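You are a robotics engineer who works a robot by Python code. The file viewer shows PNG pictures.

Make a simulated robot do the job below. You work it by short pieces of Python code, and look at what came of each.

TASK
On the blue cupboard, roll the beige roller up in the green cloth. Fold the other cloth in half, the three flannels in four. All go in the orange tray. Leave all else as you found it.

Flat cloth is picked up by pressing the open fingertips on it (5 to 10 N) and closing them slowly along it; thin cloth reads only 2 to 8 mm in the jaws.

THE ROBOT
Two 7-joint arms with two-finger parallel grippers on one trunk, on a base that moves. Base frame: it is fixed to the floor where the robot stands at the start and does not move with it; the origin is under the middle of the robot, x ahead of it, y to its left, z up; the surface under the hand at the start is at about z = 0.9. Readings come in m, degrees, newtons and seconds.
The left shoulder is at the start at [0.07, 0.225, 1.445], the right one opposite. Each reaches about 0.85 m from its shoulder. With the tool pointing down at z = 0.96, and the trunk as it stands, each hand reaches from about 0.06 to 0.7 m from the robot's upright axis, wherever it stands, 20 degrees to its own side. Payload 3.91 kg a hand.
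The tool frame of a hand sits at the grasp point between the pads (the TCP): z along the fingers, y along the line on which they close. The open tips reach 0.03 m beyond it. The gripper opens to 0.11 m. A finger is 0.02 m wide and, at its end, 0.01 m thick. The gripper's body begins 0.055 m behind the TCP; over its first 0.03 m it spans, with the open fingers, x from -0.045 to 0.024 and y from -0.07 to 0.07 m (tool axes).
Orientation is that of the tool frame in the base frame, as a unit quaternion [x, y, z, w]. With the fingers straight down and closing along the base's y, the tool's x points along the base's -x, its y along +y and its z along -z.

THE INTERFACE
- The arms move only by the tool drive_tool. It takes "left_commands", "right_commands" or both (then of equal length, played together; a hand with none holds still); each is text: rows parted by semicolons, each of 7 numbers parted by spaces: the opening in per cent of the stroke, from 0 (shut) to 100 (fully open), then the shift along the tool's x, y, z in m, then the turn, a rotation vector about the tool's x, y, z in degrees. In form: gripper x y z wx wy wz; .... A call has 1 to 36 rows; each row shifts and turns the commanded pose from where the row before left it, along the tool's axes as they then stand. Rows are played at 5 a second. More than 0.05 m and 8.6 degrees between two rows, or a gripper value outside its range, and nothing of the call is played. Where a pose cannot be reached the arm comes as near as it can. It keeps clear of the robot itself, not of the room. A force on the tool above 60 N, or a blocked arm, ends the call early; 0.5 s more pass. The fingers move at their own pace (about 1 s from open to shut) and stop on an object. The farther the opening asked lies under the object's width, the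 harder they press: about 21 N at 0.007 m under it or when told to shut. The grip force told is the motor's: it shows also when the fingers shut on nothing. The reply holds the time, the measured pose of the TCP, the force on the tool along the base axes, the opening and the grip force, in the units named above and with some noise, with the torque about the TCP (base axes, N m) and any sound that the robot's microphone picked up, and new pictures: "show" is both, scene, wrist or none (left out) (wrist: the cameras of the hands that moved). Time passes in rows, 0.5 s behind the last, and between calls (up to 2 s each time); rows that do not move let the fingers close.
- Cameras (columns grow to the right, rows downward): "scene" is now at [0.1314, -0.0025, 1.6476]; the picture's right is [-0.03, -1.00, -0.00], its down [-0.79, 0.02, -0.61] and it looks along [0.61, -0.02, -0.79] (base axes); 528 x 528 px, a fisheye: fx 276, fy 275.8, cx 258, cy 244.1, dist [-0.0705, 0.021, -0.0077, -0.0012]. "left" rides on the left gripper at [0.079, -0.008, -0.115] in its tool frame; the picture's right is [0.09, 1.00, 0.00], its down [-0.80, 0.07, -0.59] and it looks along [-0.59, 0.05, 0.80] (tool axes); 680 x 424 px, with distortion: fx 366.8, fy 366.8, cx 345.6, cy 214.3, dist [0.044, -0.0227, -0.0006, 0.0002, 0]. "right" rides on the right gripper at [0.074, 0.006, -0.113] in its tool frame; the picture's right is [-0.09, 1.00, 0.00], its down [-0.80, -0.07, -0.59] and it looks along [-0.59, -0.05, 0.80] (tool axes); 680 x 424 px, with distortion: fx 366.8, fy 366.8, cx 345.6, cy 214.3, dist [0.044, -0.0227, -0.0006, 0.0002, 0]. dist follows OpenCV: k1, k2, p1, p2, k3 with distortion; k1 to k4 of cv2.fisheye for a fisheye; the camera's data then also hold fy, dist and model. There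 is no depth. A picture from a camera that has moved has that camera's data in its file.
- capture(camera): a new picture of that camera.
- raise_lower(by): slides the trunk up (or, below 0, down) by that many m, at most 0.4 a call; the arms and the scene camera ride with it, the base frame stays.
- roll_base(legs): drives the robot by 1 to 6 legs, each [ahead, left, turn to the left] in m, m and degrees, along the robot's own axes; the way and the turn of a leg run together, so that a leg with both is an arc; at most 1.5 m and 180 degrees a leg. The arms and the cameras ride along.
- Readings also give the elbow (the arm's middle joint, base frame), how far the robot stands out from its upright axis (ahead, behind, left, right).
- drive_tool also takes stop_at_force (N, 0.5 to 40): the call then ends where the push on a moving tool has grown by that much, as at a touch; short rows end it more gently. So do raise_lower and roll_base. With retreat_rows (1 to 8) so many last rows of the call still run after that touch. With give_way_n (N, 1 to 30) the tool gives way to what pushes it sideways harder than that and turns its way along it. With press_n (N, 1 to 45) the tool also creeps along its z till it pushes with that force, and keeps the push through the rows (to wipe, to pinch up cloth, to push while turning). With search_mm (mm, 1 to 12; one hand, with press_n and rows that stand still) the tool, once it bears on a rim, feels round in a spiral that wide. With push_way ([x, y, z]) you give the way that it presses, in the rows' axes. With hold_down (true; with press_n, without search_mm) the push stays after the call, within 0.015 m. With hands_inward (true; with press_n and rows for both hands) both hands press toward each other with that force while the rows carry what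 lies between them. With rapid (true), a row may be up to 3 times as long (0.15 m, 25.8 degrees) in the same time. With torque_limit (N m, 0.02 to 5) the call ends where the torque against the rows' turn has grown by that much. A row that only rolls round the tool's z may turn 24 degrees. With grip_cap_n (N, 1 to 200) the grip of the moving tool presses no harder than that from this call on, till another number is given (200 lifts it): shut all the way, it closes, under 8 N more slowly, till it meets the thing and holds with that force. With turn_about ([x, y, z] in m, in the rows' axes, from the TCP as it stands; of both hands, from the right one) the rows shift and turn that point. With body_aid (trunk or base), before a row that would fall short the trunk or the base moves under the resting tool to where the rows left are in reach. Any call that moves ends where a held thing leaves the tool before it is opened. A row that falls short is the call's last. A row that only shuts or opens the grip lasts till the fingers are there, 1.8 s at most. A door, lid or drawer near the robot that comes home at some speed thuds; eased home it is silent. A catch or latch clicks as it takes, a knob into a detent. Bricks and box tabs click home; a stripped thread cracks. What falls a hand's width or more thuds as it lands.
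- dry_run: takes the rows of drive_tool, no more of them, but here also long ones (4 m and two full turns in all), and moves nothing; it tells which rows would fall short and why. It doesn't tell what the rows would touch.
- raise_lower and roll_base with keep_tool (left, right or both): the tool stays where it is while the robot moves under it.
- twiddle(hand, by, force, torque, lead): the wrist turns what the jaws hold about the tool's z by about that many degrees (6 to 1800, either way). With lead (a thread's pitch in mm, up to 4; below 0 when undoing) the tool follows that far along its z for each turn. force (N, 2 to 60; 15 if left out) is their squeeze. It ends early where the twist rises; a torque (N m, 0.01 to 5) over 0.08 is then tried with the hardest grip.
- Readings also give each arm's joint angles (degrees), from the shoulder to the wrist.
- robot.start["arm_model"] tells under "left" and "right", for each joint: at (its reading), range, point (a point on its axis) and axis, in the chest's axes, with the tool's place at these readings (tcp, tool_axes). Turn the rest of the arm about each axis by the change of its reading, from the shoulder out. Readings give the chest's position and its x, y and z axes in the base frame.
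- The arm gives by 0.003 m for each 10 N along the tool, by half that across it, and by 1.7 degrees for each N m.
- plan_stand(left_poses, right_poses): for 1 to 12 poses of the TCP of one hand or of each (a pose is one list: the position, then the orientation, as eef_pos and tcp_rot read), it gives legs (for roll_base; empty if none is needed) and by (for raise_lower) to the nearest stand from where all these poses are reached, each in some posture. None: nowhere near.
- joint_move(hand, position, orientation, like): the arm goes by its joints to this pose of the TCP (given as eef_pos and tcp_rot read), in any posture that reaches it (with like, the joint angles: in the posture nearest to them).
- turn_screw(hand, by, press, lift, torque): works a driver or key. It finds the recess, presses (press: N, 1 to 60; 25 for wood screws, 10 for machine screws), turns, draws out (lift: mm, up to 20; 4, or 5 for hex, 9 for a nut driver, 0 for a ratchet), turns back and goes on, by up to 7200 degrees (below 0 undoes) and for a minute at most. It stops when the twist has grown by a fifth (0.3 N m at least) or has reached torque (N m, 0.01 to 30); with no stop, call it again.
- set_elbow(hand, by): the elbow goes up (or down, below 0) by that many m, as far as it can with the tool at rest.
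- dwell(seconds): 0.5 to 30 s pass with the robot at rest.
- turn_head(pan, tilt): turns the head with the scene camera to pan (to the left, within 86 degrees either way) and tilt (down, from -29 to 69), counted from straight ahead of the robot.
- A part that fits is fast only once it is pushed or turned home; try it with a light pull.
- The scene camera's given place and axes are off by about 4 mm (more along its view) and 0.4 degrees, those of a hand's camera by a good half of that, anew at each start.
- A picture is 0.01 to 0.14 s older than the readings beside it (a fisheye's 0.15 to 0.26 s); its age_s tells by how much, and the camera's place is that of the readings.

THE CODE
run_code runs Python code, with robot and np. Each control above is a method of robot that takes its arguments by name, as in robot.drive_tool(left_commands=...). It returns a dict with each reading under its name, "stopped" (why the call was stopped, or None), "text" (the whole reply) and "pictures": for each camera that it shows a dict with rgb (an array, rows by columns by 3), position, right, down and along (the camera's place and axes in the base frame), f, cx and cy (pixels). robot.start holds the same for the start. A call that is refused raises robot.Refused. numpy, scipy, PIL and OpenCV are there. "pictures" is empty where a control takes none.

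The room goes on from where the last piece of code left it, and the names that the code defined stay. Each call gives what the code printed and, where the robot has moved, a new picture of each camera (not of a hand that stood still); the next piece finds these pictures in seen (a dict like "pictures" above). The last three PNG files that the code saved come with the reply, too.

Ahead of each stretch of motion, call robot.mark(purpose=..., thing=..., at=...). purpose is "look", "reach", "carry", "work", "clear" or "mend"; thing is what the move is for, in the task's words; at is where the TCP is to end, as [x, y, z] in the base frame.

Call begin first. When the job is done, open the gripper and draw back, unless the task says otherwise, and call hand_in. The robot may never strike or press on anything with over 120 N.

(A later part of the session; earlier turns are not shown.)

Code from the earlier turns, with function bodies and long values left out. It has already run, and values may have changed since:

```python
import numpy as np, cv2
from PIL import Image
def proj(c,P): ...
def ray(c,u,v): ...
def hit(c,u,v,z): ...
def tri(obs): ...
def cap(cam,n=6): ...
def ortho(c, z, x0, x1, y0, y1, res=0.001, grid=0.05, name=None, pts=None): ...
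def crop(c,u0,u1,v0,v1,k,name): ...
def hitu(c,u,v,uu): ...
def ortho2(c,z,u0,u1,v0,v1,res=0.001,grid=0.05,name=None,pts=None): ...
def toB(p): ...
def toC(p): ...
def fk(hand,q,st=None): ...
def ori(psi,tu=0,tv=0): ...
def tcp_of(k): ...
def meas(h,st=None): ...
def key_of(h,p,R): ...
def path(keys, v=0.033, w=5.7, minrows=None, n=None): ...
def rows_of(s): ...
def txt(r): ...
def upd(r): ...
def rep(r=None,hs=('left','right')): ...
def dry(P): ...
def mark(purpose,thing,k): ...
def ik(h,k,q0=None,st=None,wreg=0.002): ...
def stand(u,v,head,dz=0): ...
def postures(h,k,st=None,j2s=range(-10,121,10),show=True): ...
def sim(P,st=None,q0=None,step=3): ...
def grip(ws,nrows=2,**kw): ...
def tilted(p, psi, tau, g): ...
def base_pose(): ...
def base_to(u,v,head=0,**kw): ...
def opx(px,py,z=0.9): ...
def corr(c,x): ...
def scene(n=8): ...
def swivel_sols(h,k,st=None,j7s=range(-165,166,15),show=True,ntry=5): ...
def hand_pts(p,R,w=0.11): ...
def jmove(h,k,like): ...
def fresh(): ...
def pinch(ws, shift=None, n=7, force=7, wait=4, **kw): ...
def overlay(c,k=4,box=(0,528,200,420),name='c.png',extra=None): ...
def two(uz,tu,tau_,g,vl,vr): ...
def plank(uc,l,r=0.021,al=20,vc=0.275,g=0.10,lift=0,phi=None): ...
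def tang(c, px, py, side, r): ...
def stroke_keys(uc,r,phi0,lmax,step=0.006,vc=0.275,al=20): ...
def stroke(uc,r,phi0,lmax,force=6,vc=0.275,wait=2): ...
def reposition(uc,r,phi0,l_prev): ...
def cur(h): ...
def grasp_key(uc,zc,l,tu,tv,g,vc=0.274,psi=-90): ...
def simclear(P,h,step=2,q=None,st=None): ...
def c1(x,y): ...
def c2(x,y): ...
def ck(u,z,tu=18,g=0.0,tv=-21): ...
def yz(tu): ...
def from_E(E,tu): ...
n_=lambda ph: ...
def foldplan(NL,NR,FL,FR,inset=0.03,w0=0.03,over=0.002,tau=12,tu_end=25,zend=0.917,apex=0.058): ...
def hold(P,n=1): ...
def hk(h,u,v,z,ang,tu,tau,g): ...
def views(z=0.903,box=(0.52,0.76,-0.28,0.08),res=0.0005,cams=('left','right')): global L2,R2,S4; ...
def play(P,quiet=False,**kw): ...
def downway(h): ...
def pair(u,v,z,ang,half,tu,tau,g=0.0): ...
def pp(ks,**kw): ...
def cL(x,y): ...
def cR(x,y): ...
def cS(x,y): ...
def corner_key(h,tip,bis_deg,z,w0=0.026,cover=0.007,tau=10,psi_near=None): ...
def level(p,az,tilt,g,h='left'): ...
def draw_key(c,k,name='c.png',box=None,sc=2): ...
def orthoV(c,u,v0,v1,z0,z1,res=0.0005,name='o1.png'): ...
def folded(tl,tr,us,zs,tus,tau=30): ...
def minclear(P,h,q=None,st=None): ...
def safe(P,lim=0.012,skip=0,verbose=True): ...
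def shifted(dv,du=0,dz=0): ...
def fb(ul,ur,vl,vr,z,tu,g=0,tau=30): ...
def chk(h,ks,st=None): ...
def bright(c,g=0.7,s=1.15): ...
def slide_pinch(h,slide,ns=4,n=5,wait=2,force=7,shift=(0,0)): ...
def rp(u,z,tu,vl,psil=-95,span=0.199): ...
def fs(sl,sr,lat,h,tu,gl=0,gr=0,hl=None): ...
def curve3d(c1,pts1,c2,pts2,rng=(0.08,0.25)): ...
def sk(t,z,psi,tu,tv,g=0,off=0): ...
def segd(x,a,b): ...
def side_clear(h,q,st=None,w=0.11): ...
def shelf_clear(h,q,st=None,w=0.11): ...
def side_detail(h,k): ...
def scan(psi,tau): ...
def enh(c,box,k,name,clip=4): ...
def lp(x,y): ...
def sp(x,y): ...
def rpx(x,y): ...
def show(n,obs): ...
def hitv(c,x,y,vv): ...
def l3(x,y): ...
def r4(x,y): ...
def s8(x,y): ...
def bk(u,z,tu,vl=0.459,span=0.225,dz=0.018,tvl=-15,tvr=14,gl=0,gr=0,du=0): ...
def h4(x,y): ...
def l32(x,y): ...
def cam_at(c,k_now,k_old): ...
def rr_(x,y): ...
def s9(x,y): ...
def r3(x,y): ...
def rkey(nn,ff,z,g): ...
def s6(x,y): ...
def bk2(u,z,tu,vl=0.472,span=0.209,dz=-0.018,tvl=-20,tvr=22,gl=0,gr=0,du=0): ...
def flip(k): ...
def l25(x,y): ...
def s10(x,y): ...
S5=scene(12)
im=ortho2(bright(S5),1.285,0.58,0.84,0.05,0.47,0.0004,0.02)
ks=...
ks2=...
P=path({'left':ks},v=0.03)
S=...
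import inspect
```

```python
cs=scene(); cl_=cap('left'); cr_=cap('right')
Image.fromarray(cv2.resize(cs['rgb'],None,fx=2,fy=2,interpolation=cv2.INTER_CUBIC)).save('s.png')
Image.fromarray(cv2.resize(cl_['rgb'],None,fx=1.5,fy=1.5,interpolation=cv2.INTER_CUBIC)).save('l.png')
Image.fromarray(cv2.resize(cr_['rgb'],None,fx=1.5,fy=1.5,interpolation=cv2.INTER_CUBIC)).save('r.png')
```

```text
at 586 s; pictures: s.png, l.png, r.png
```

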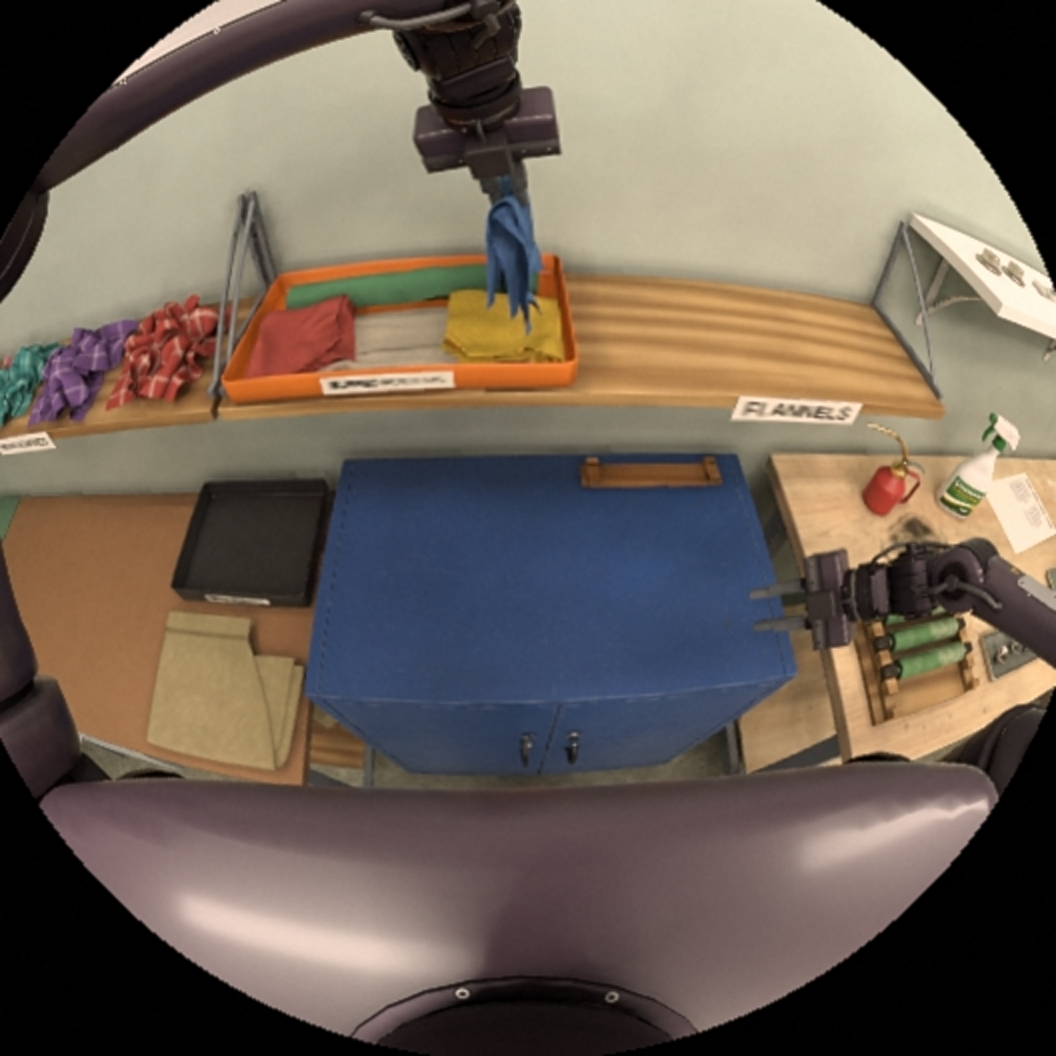

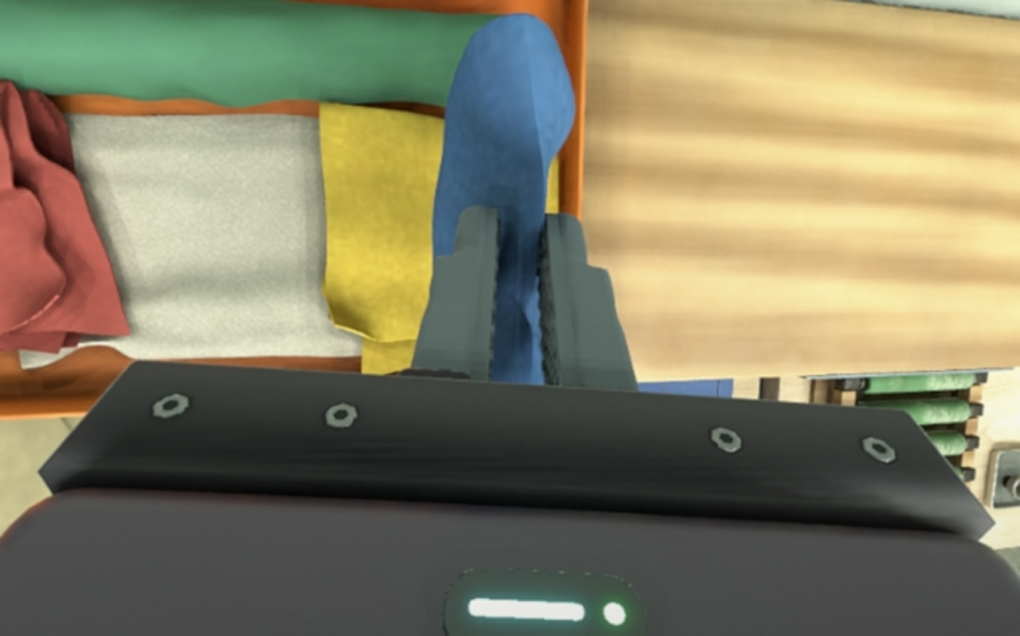

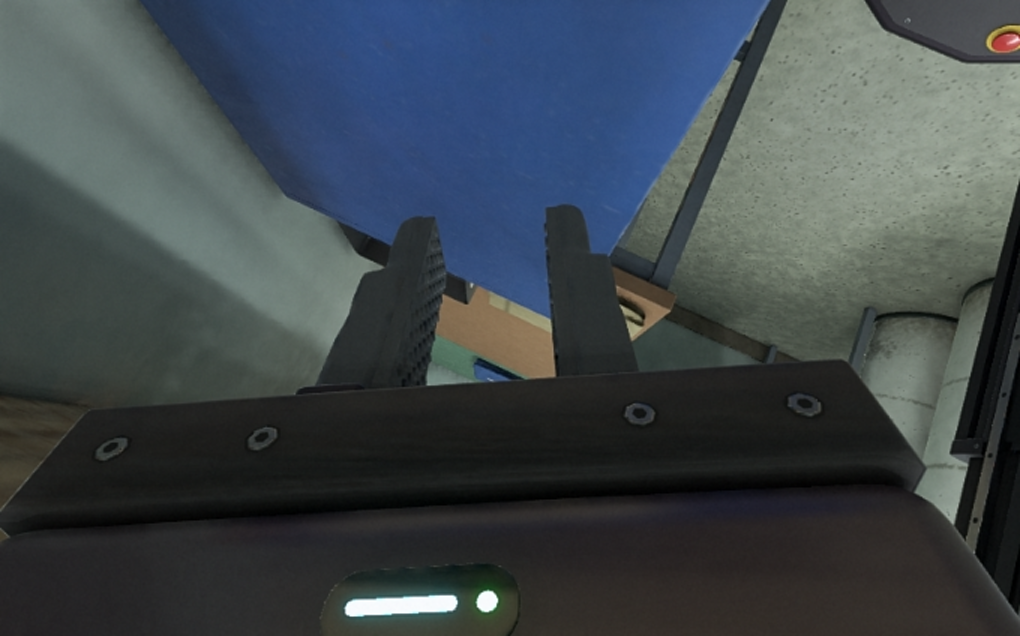

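```python
enh(cs,(100,310,70,215),5,'s.png',2)
ks2=[[0.683,0.141,1.42,-181,28,-10,0],[0.684,0.174,1.404,-181,27,-10,0],[0.684,0.219,1.379,-181,26,-10,0],[0.684,0.264,1.342,-181,26,-10,0],[0.684,0.299,1.308,-181,26,-10,0],[0.684,0.306,1.299,-181,26,-10,0]]
P=path({'left':ks2},v=0.02)
print(len(P['left']), safe(P))
ortho2(cl_,1.285,0.58,0.84,0.05,0.40,0.0004,0.02,'o.png')
```

```text
left min clearance 0.030 at 24/25 ikerr 0.00 qend [ 123.   37. -118.   91.  -58.   11.  -35.]
12 rows: every row is in reach
13 True
at 586 s; pictures: scene, s.png, o.png
```

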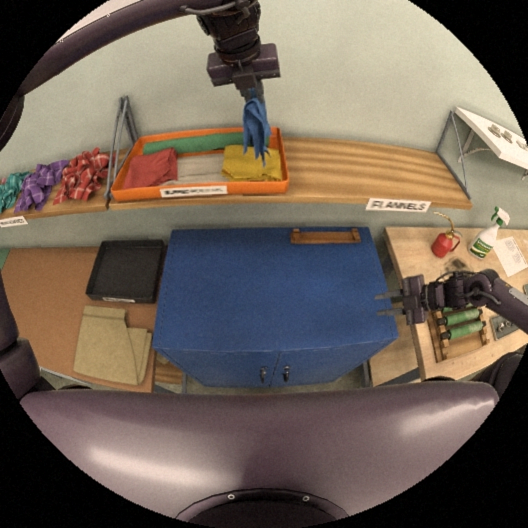

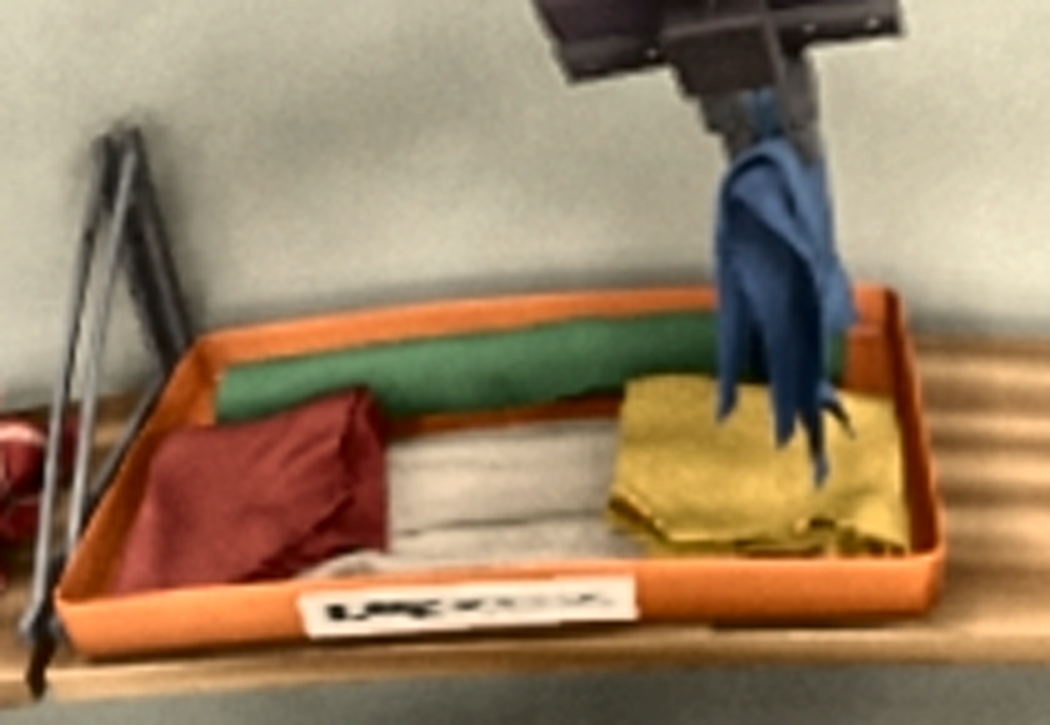

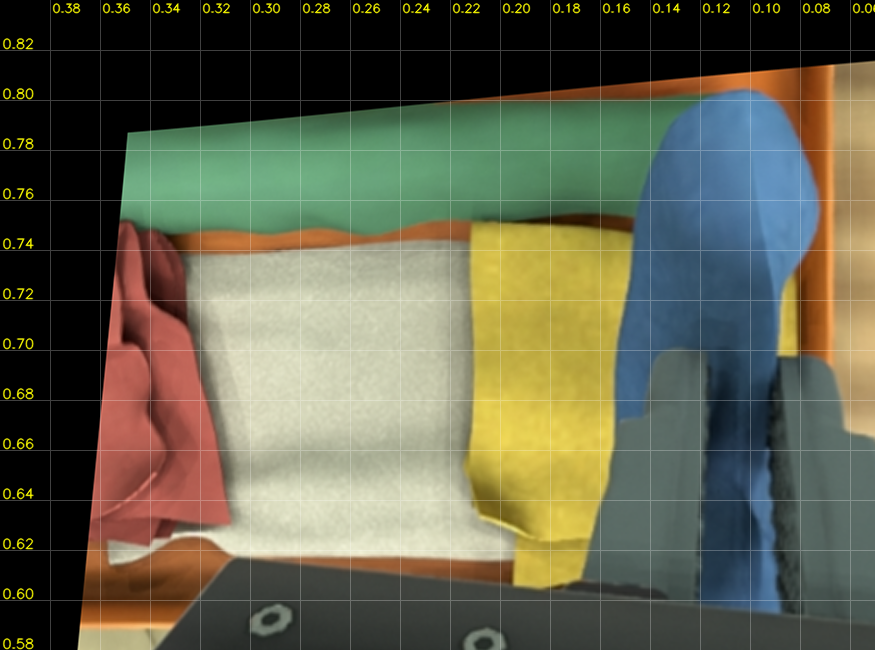

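```python
P=path({'left':ks2},v=0.02)
if safe(P):
    mark('carry','blue flannel',ks2[-1])
    r=play(P)
cs=scene(); cl_=cap('left')
enh(cs,(100,310,70,215),5,'s.png',2)
Image.fromarray(cv2.resize(cl_['rgb'],None,fx=1.5,fy=1.5,interpolation=cv2.INTER_CUBIC)).save('l.png')
print(cur('left'))
```

```text
left min clearance 0.030 at 24/25 ikerr 0.00 qend [ 123.   37. -118.   91.  -58.   11.  -35.]
12 rows: every row is in reach
left tip [   0.6834    0.3059    1.2988 -180.7136   25.8552   -9.7003] w 0.0119 gf 17.0 F [-1.4 -2.6 -1.1] q [124.4, 37.4, -118.6, 92.1, -58.2, 11.1, -33.4] elb [0.329 0.539 1.579]
t 589.0 stopped: None
  > left joints allow a turn about the tool's z of: [150.0, -220.0]
  > stops so far: 2, the hardest at 84 N
[   0.6834    0.3059    1.2988 -180.7136   25.8552   -9.7003    0.    ]
at 589 s; pictures: scene, left, s.png, l.png
```

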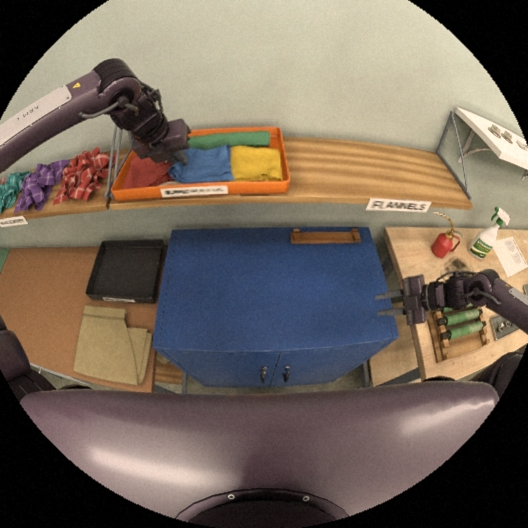

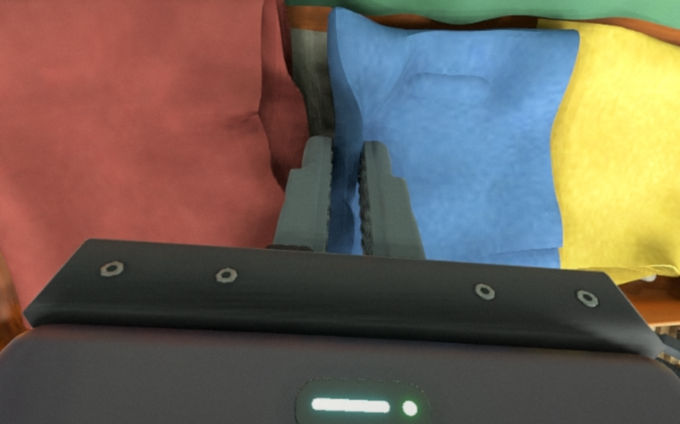

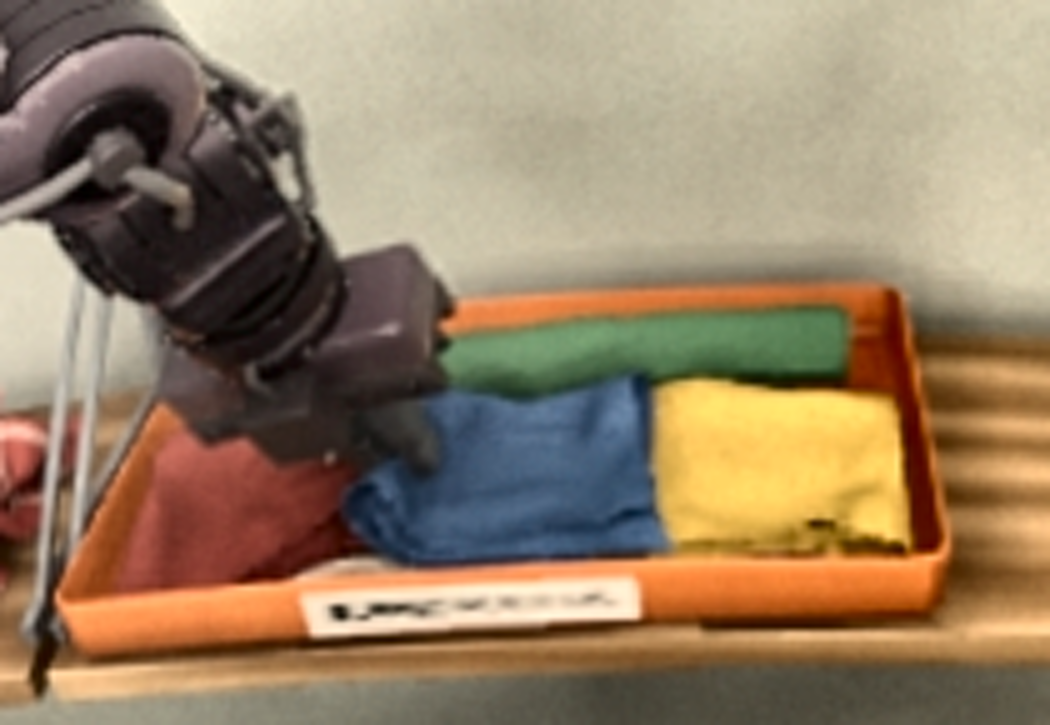

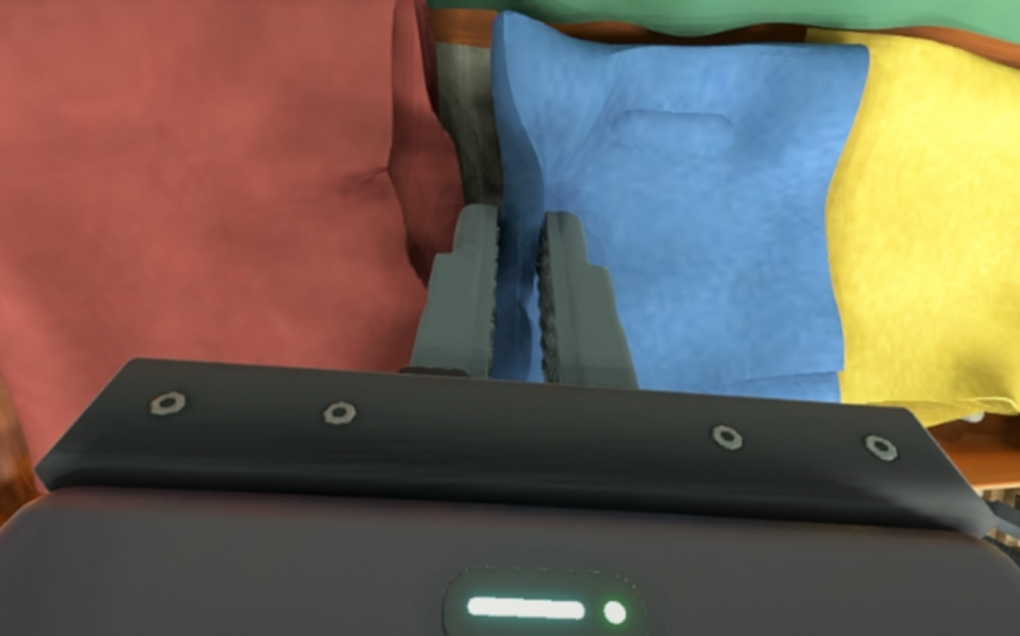

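```python
ortho2(cl_,1.292,0.60,0.80,0.12,0.46,0.0004,0.02,'o.png')
ortho2(cs,1.292,0.58,0.84,0.05,0.48,0.0005,0.02,'o2.png')
```

```text
at 589 s; pictures: o.png, o2.png
```

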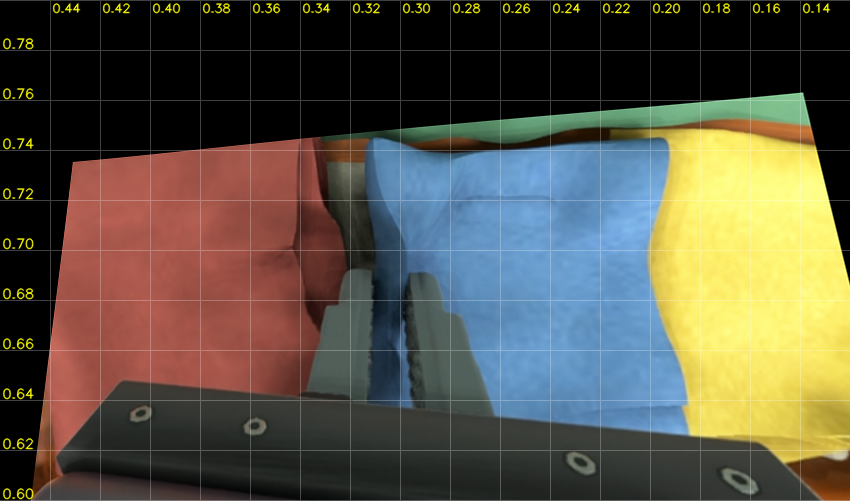

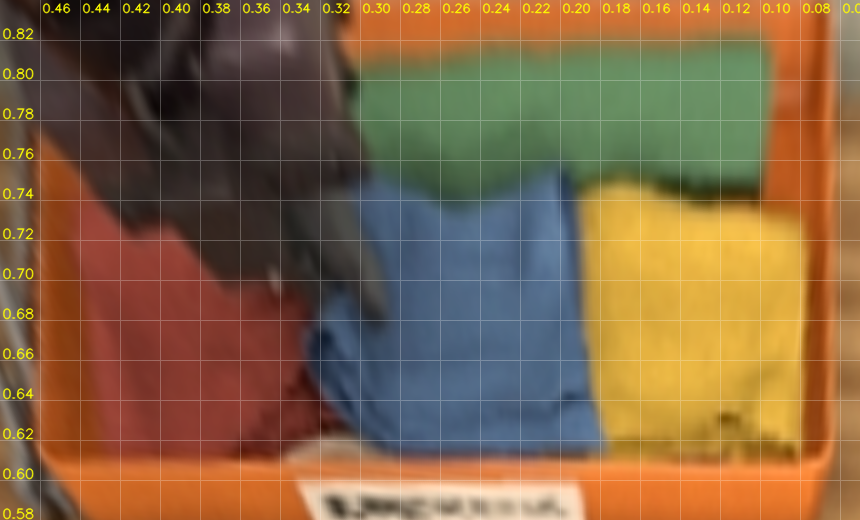

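```python
k0=cur('left'); 
ks=[[0.683,0.309,1.2995,-181,26,-10,0.026],[0.681,0.317,1.312,-181,26,-10,0.028],[0.676,0.327,1.338,-181,27,-10,0.030],[0.655,0.325,1.385,-181,30,-10,0.034]]
ko=k0.copy(); ko[6]=0.026
P=path({'left':ks},v=[0.005,0.010,0.016,0.026])
A=P['left']; A[:,6]=np.maximum(A[:,6],0.026)
P={'left':np.vstack([k0,ko,ko,ko,A[1:]])}
print(P['left'].round(3))
if safe(P):
    mark('clear','blue flannel',ks[-1])
    r=play(P)
cs=scene(); cl_=cap('left')
enh(cs,(100,310,70,215),5,'s.png',2)
Image.fromarray(cv2.resize(cl_['rgb'],None,fx=1.5,fy=1.5,interpolation=cv2.INTER_CUBIC)).save('l.png')
ortho2(cl_,1.292,0.58,0.84,0.08,0.48,0.0004,0.02,'o.png')
```

```text
[[   0.683    0.306    1.299 -180.714   25.855   -9.7      0.   ]
 [   0.683    0.306    1.299 -180.714   25.855   -9.7      0.026]
 [   0.683    0.306    1.299 -180.714   25.855   -9.7      0.026]
 [   0.683    0.306    1.299 -180.714   25.855   -9.7      0.026]
 [   0.683    0.31     1.301 -181.      26.     -10.       0.027]
 [   0.681    0.316    1.31  -181.      26.     -10.       0.028]
 [   0.679    0.322    1.322 -181.      26.252  -10.       0.029]
 [   0.676    0.327    1.338 -181.      26.999  -10.       0.03 ]
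 [   0.665    0.326    1.364 -181.      28.589  -10.       0.032]
 [   0.655    0.325    1.385 -181.      30.     -10.       0.034]]
left min clearance 0.028 at 2/19 ikerr 0.00 qend [ 134.   43. -116.   97.  -65.   14.  -34.]
9 rows: every row is in reach
left tip [   0.6545    0.326     1.3857 -181.2488   29.9297  -10.0496] w 0.0338 gf 0.1 F [-1.7 -1.  -2.8] q [134.1, 43.7, -114.5, 97.6, -65.8, 13.6, -34.4] elb [0.288 0.565 1.6  ]
t 591.7 stopped: None
  > left joints allow a turn about the tool's z of: [150.0, -210.0]
  > stops so far: 2, the hardest at 84 N
at 592 s; pictures: scene, left, s.png, l.png, o.png
```

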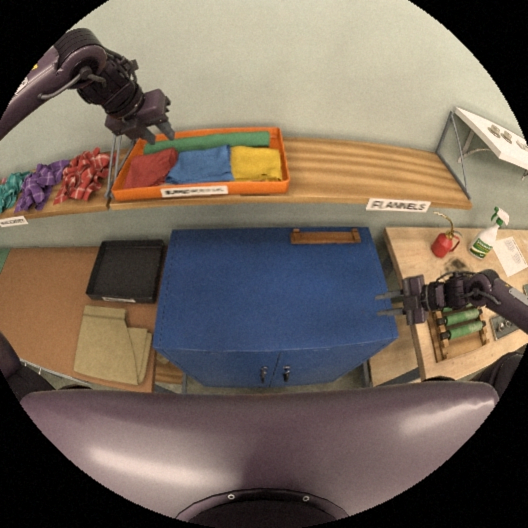

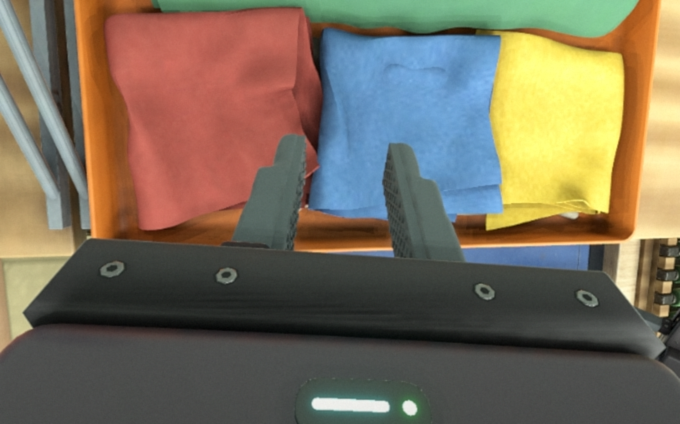

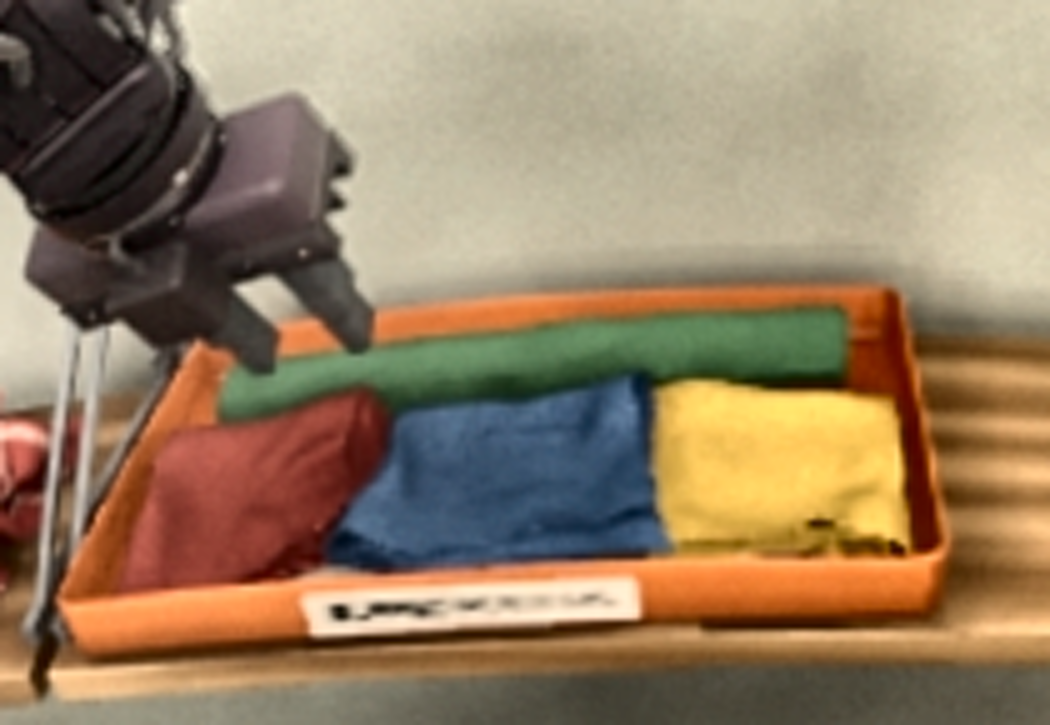

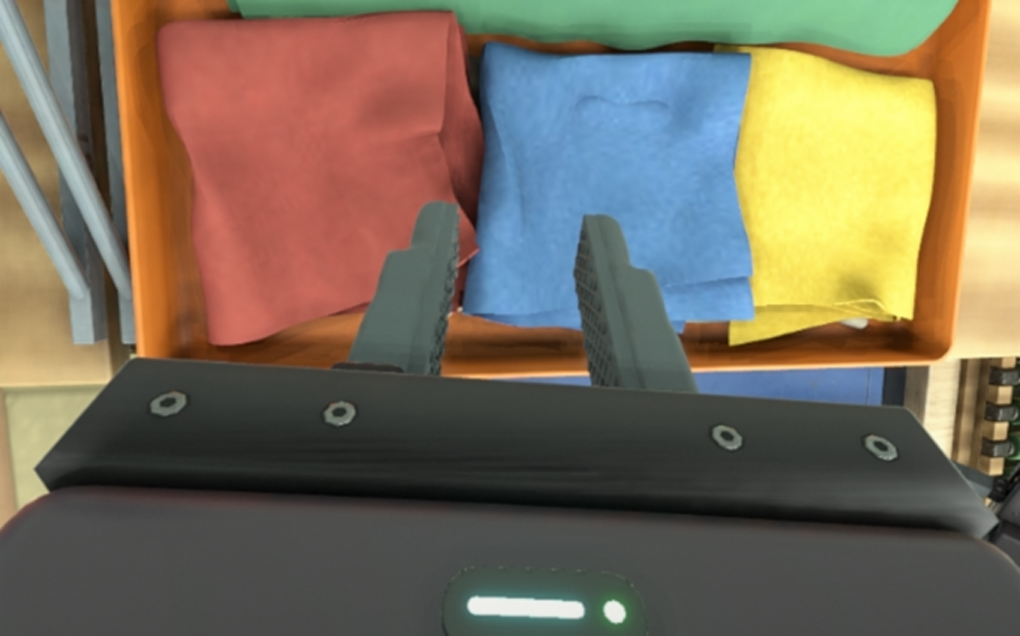

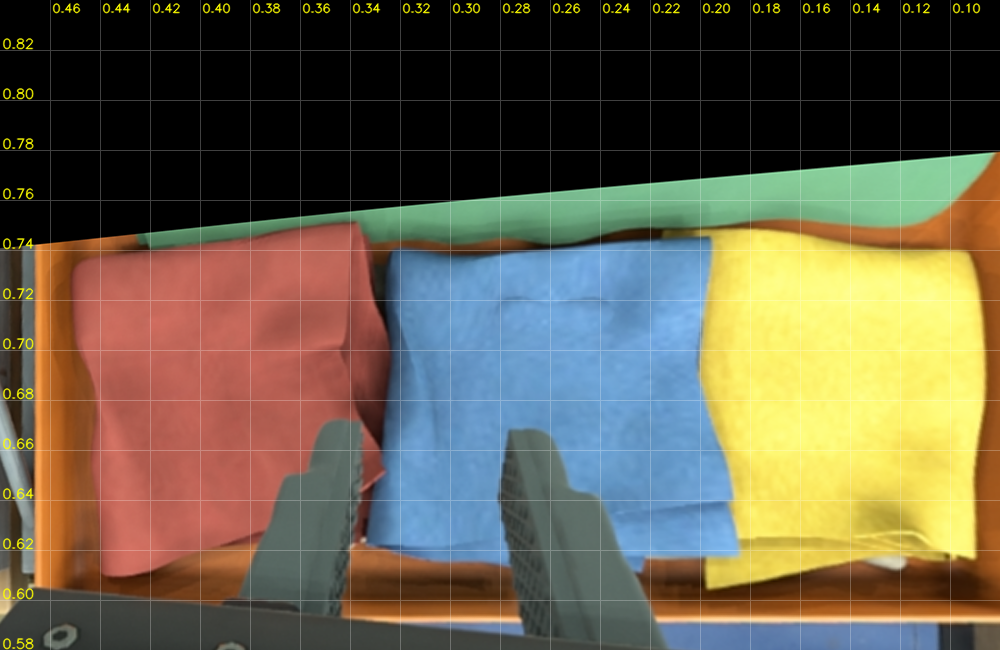

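```python
cl_=cap('left',10)
enh(cl_,(90,350,0,250),4,'a.png',3)
enh(cl_,(290,650,10,250),3,'b.png',3)
cs=scene(14)
enh(cs,(115,295,120,200),6,'s.png',3)
```

```text
at 592 s; pictures: a.png, b.png, s.png
```

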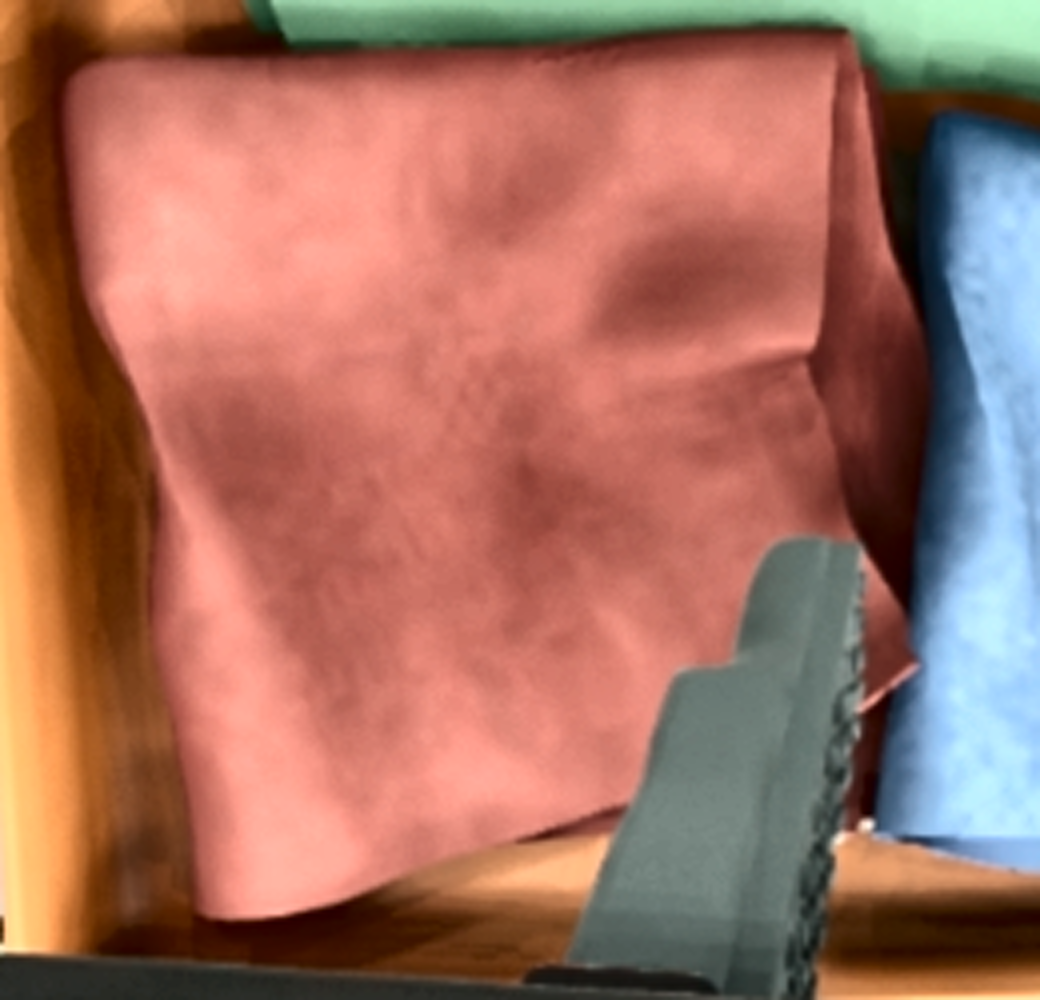

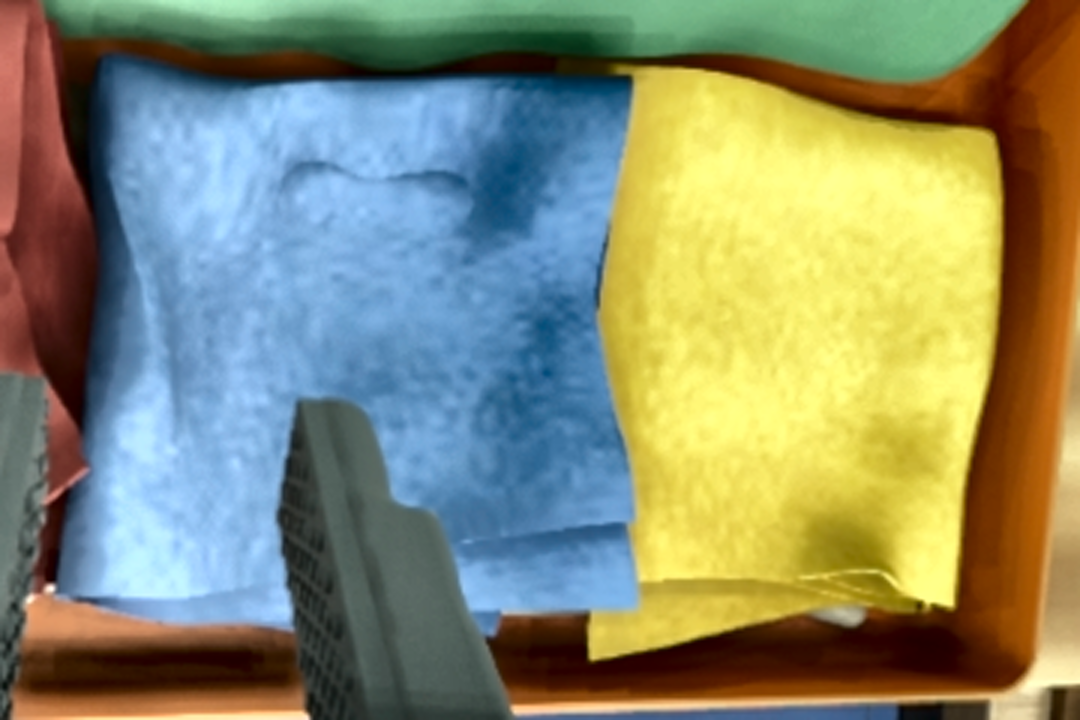

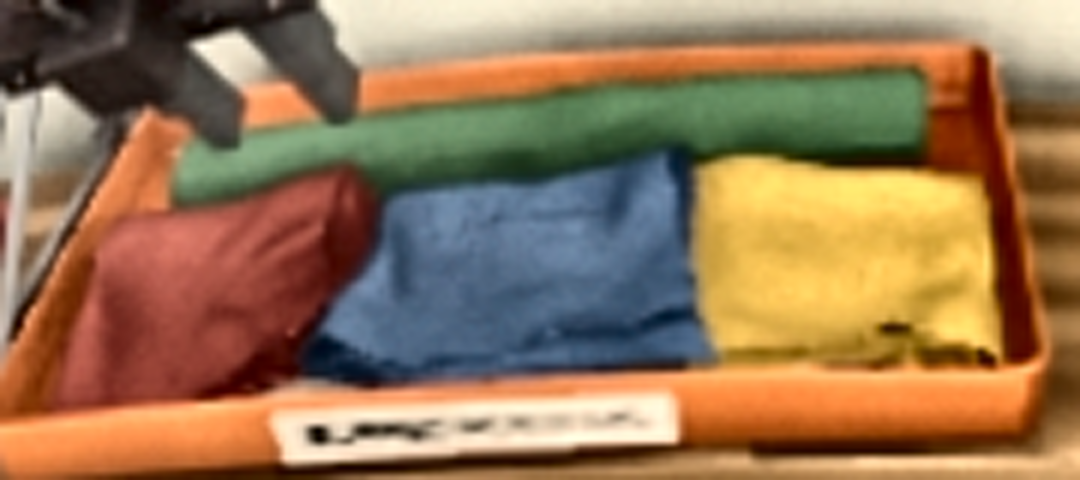

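```python
for ks in ([[0.60,0.325,1.425,-181,41,-10,0.07],[0.52,0.325,1.44,-181,56,-10,0.10]],
           [[0.60,0.325,1.42,-181,40,-10,0.07],[0.51,0.33,1.42,-181,58,-14,0.10]],
           [[0.60,0.325,1.42,-181,38,-10,0.07],[0.52,0.33,1.43,-181,50,-10,0.10]]):
    P=path({'left':ks},v=0.028)
    print(len(P['left']),safe(P))
```

```text
left min clearance 0.114 at 0/13 ikerr 0.00 qend [ 150.   67. -107.  142.  -72.   -7.  -14.]
6 rows: every row is in reach
7 True
left min clearance 0.114 at 0/13 ikerr 0.72 qend [ 92.  71. -48. 144. -84. -14. -21.]
6 rows: left hand would fall short: row 6 (row 6: joint 4 at its end (1 is at the shoulder); short by 0.011 m and 2.0 degrees; the last pose is in reach with the trunk moved by -0.05 m; with body_aid the robot looks for a place from which the rows are in reach)
NOT SAFE - not played
7 False
left min clearance 0.114 at 0/13 ikerr 0.00 qend [ 149.   66. -107.  138.  -73.   -1.  -16.]
6 rows: every row is in reach
7 True
at 592 s; pictures: scene
```

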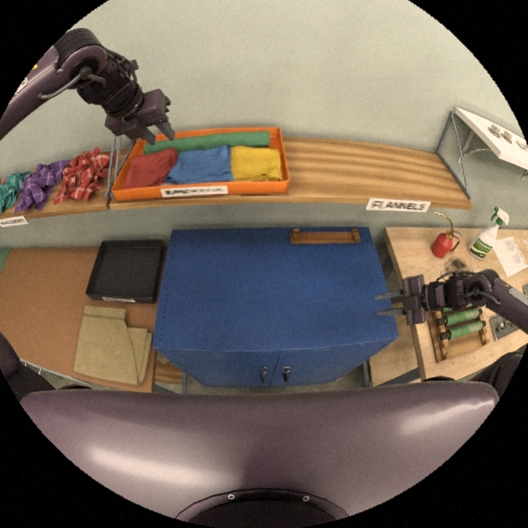

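```python
c_prev=cl_
ks=[[0.605,0.325,1.422,-181,40,-10,0.07],[0.535,0.325,1.44,-181,53,-10,0.10]]
P=path({'left':ks},v=0.026)
if safe(P):
    mark('clear','orange tray',ks[-1])
    r=play(P)
cs=scene(); cl_=cap('left',10)
Image.fromarray(cv2.resize(cs['rgb'],None,fx=2,fy=2,interpolation=cv2.INTER_CUBIC)).save('s.png')
Image.fromarray(cv2.resize(cl_['rgb'],None,fx=1.7,fy=1.7,interpolation=cv2.INTER_CUBIC)).save('l.png')
ortho2(cl_,1.292,0.58,0.86,0.05,0.48,0.0004,0.02,'o.png')
```

```text
left min clearance 0.114 at 0/13 ikerr 0.00 qend [ 149.   64. -108.  137.  -71.   -5.  -17.]
6 rows: every row is in reach
left tip [   0.534     0.3246    1.4398 -180.9764   53.1488  -10.1635] w 0.0996 gf 0.1 F [-1.1 -0.2 -2.8] q [150.5, 64.8, -108.5, 137.7, -70.9, -4.2, -15.8] elb [0.195 0.634 1.568]
t 594.1 stopped: None
  > left joints allow a turn about the tool's z of: [150.0, -190.0]
  > stops so far: 2, the hardest at 84 N
at 594 s; pictures: scene, left, s.png, l.png, o.png
```

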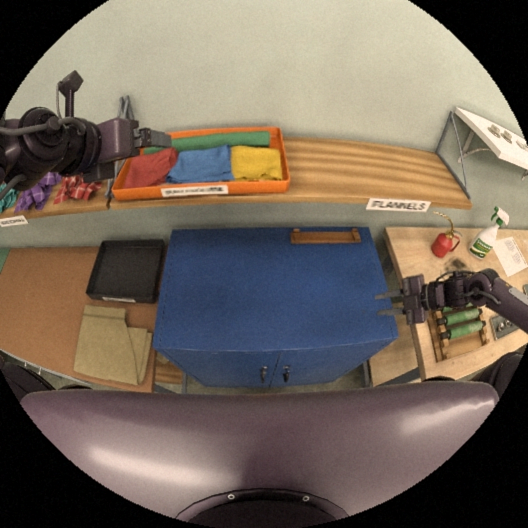

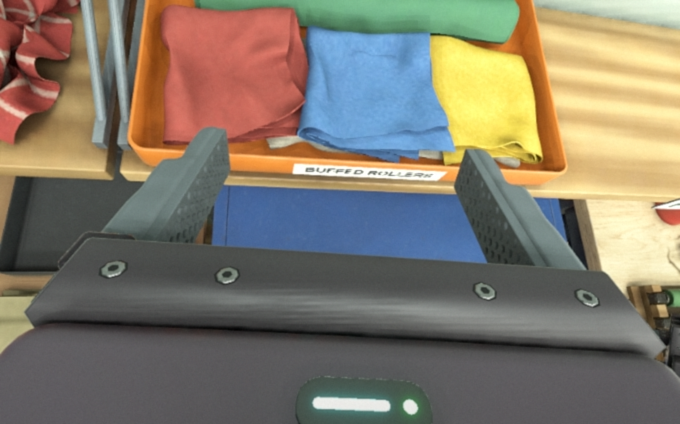

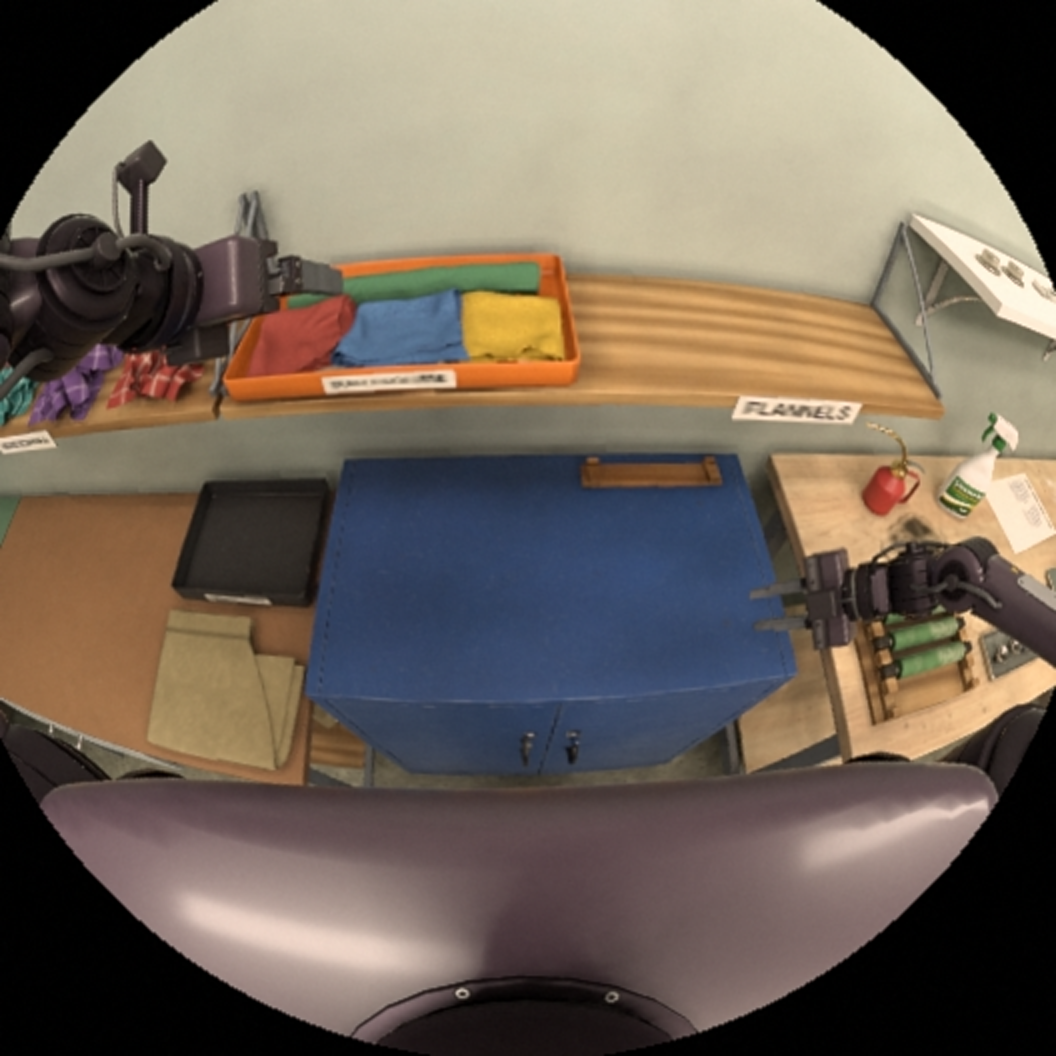

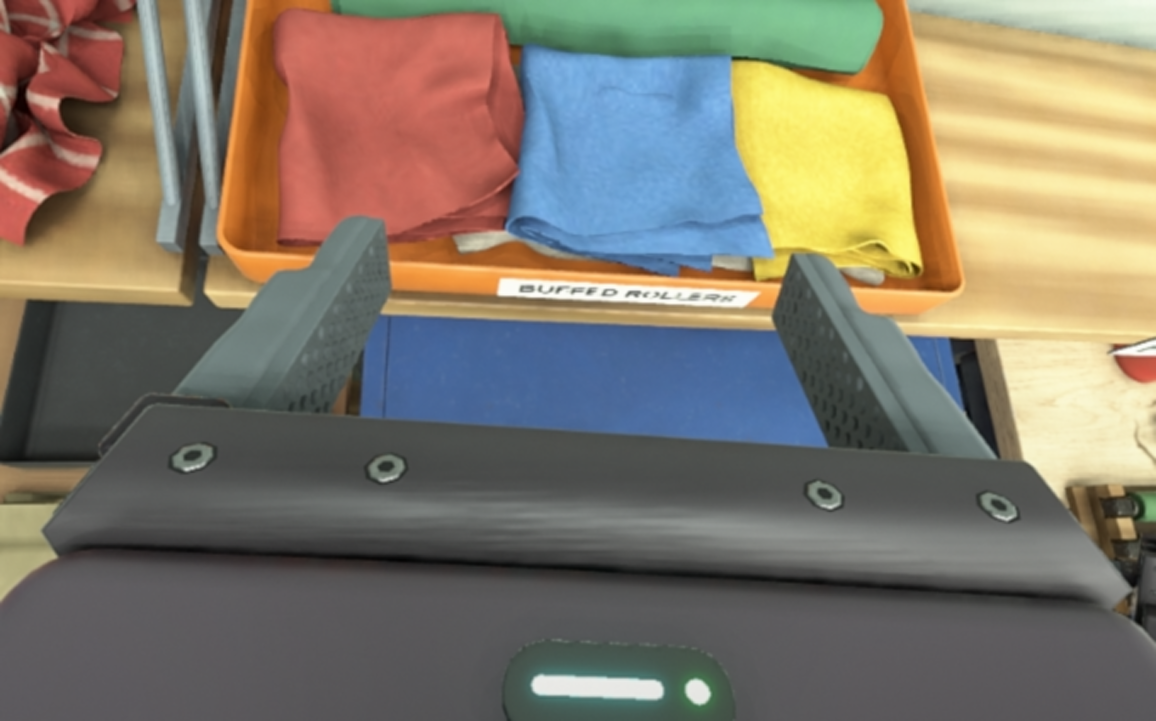

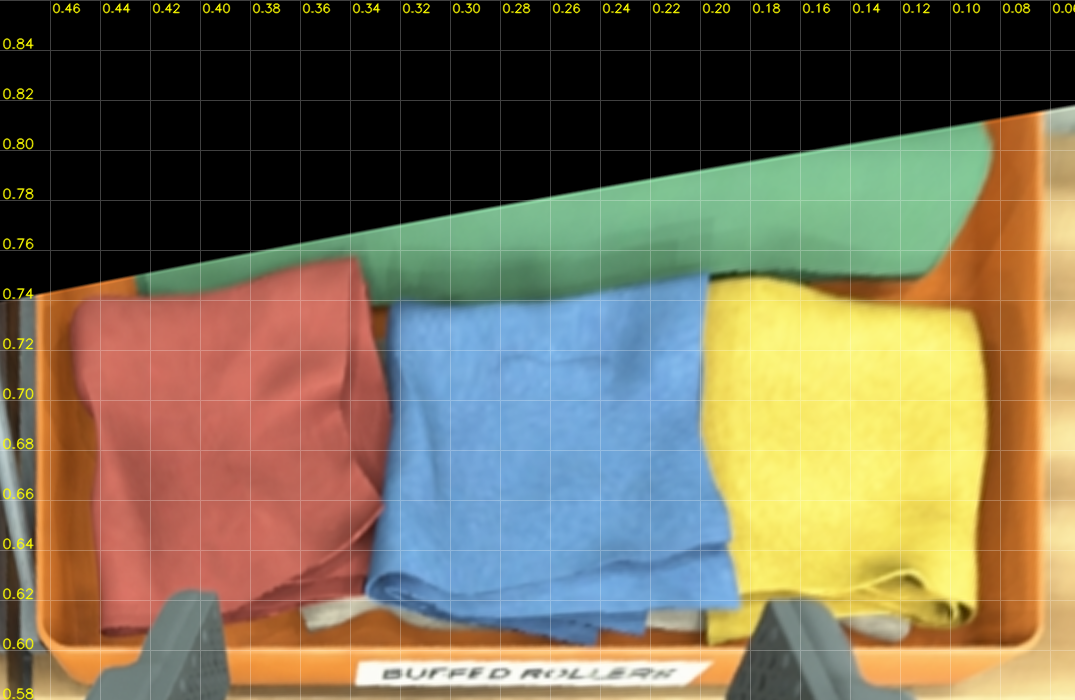

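```python
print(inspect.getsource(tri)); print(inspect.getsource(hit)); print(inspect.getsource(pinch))
enh(cl_,(280,480,100,180),6,'a.png',3)
enh(c_prev,(300,520,160,240),5,'b.png',3)
enh(cs,(160,250,140,190),12,'s.png',3)
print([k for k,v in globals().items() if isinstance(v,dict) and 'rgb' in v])
```

```text
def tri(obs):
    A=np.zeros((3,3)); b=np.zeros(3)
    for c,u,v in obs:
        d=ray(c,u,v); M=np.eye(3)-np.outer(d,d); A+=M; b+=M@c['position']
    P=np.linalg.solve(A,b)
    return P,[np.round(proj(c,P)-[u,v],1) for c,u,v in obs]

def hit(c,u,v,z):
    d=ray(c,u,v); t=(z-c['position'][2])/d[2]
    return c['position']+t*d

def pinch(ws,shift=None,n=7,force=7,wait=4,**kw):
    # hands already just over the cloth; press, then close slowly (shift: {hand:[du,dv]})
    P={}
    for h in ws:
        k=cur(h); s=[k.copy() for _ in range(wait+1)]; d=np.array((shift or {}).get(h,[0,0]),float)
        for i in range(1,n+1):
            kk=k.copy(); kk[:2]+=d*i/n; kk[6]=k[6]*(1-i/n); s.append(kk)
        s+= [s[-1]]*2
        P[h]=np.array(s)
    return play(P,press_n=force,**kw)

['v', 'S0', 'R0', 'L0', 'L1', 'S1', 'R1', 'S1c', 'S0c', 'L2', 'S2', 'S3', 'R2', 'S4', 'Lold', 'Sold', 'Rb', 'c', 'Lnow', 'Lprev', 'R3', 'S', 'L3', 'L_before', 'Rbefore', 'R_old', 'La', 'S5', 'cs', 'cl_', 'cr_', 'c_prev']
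at 594 s; pictures: a.png, b.png, s.png
```

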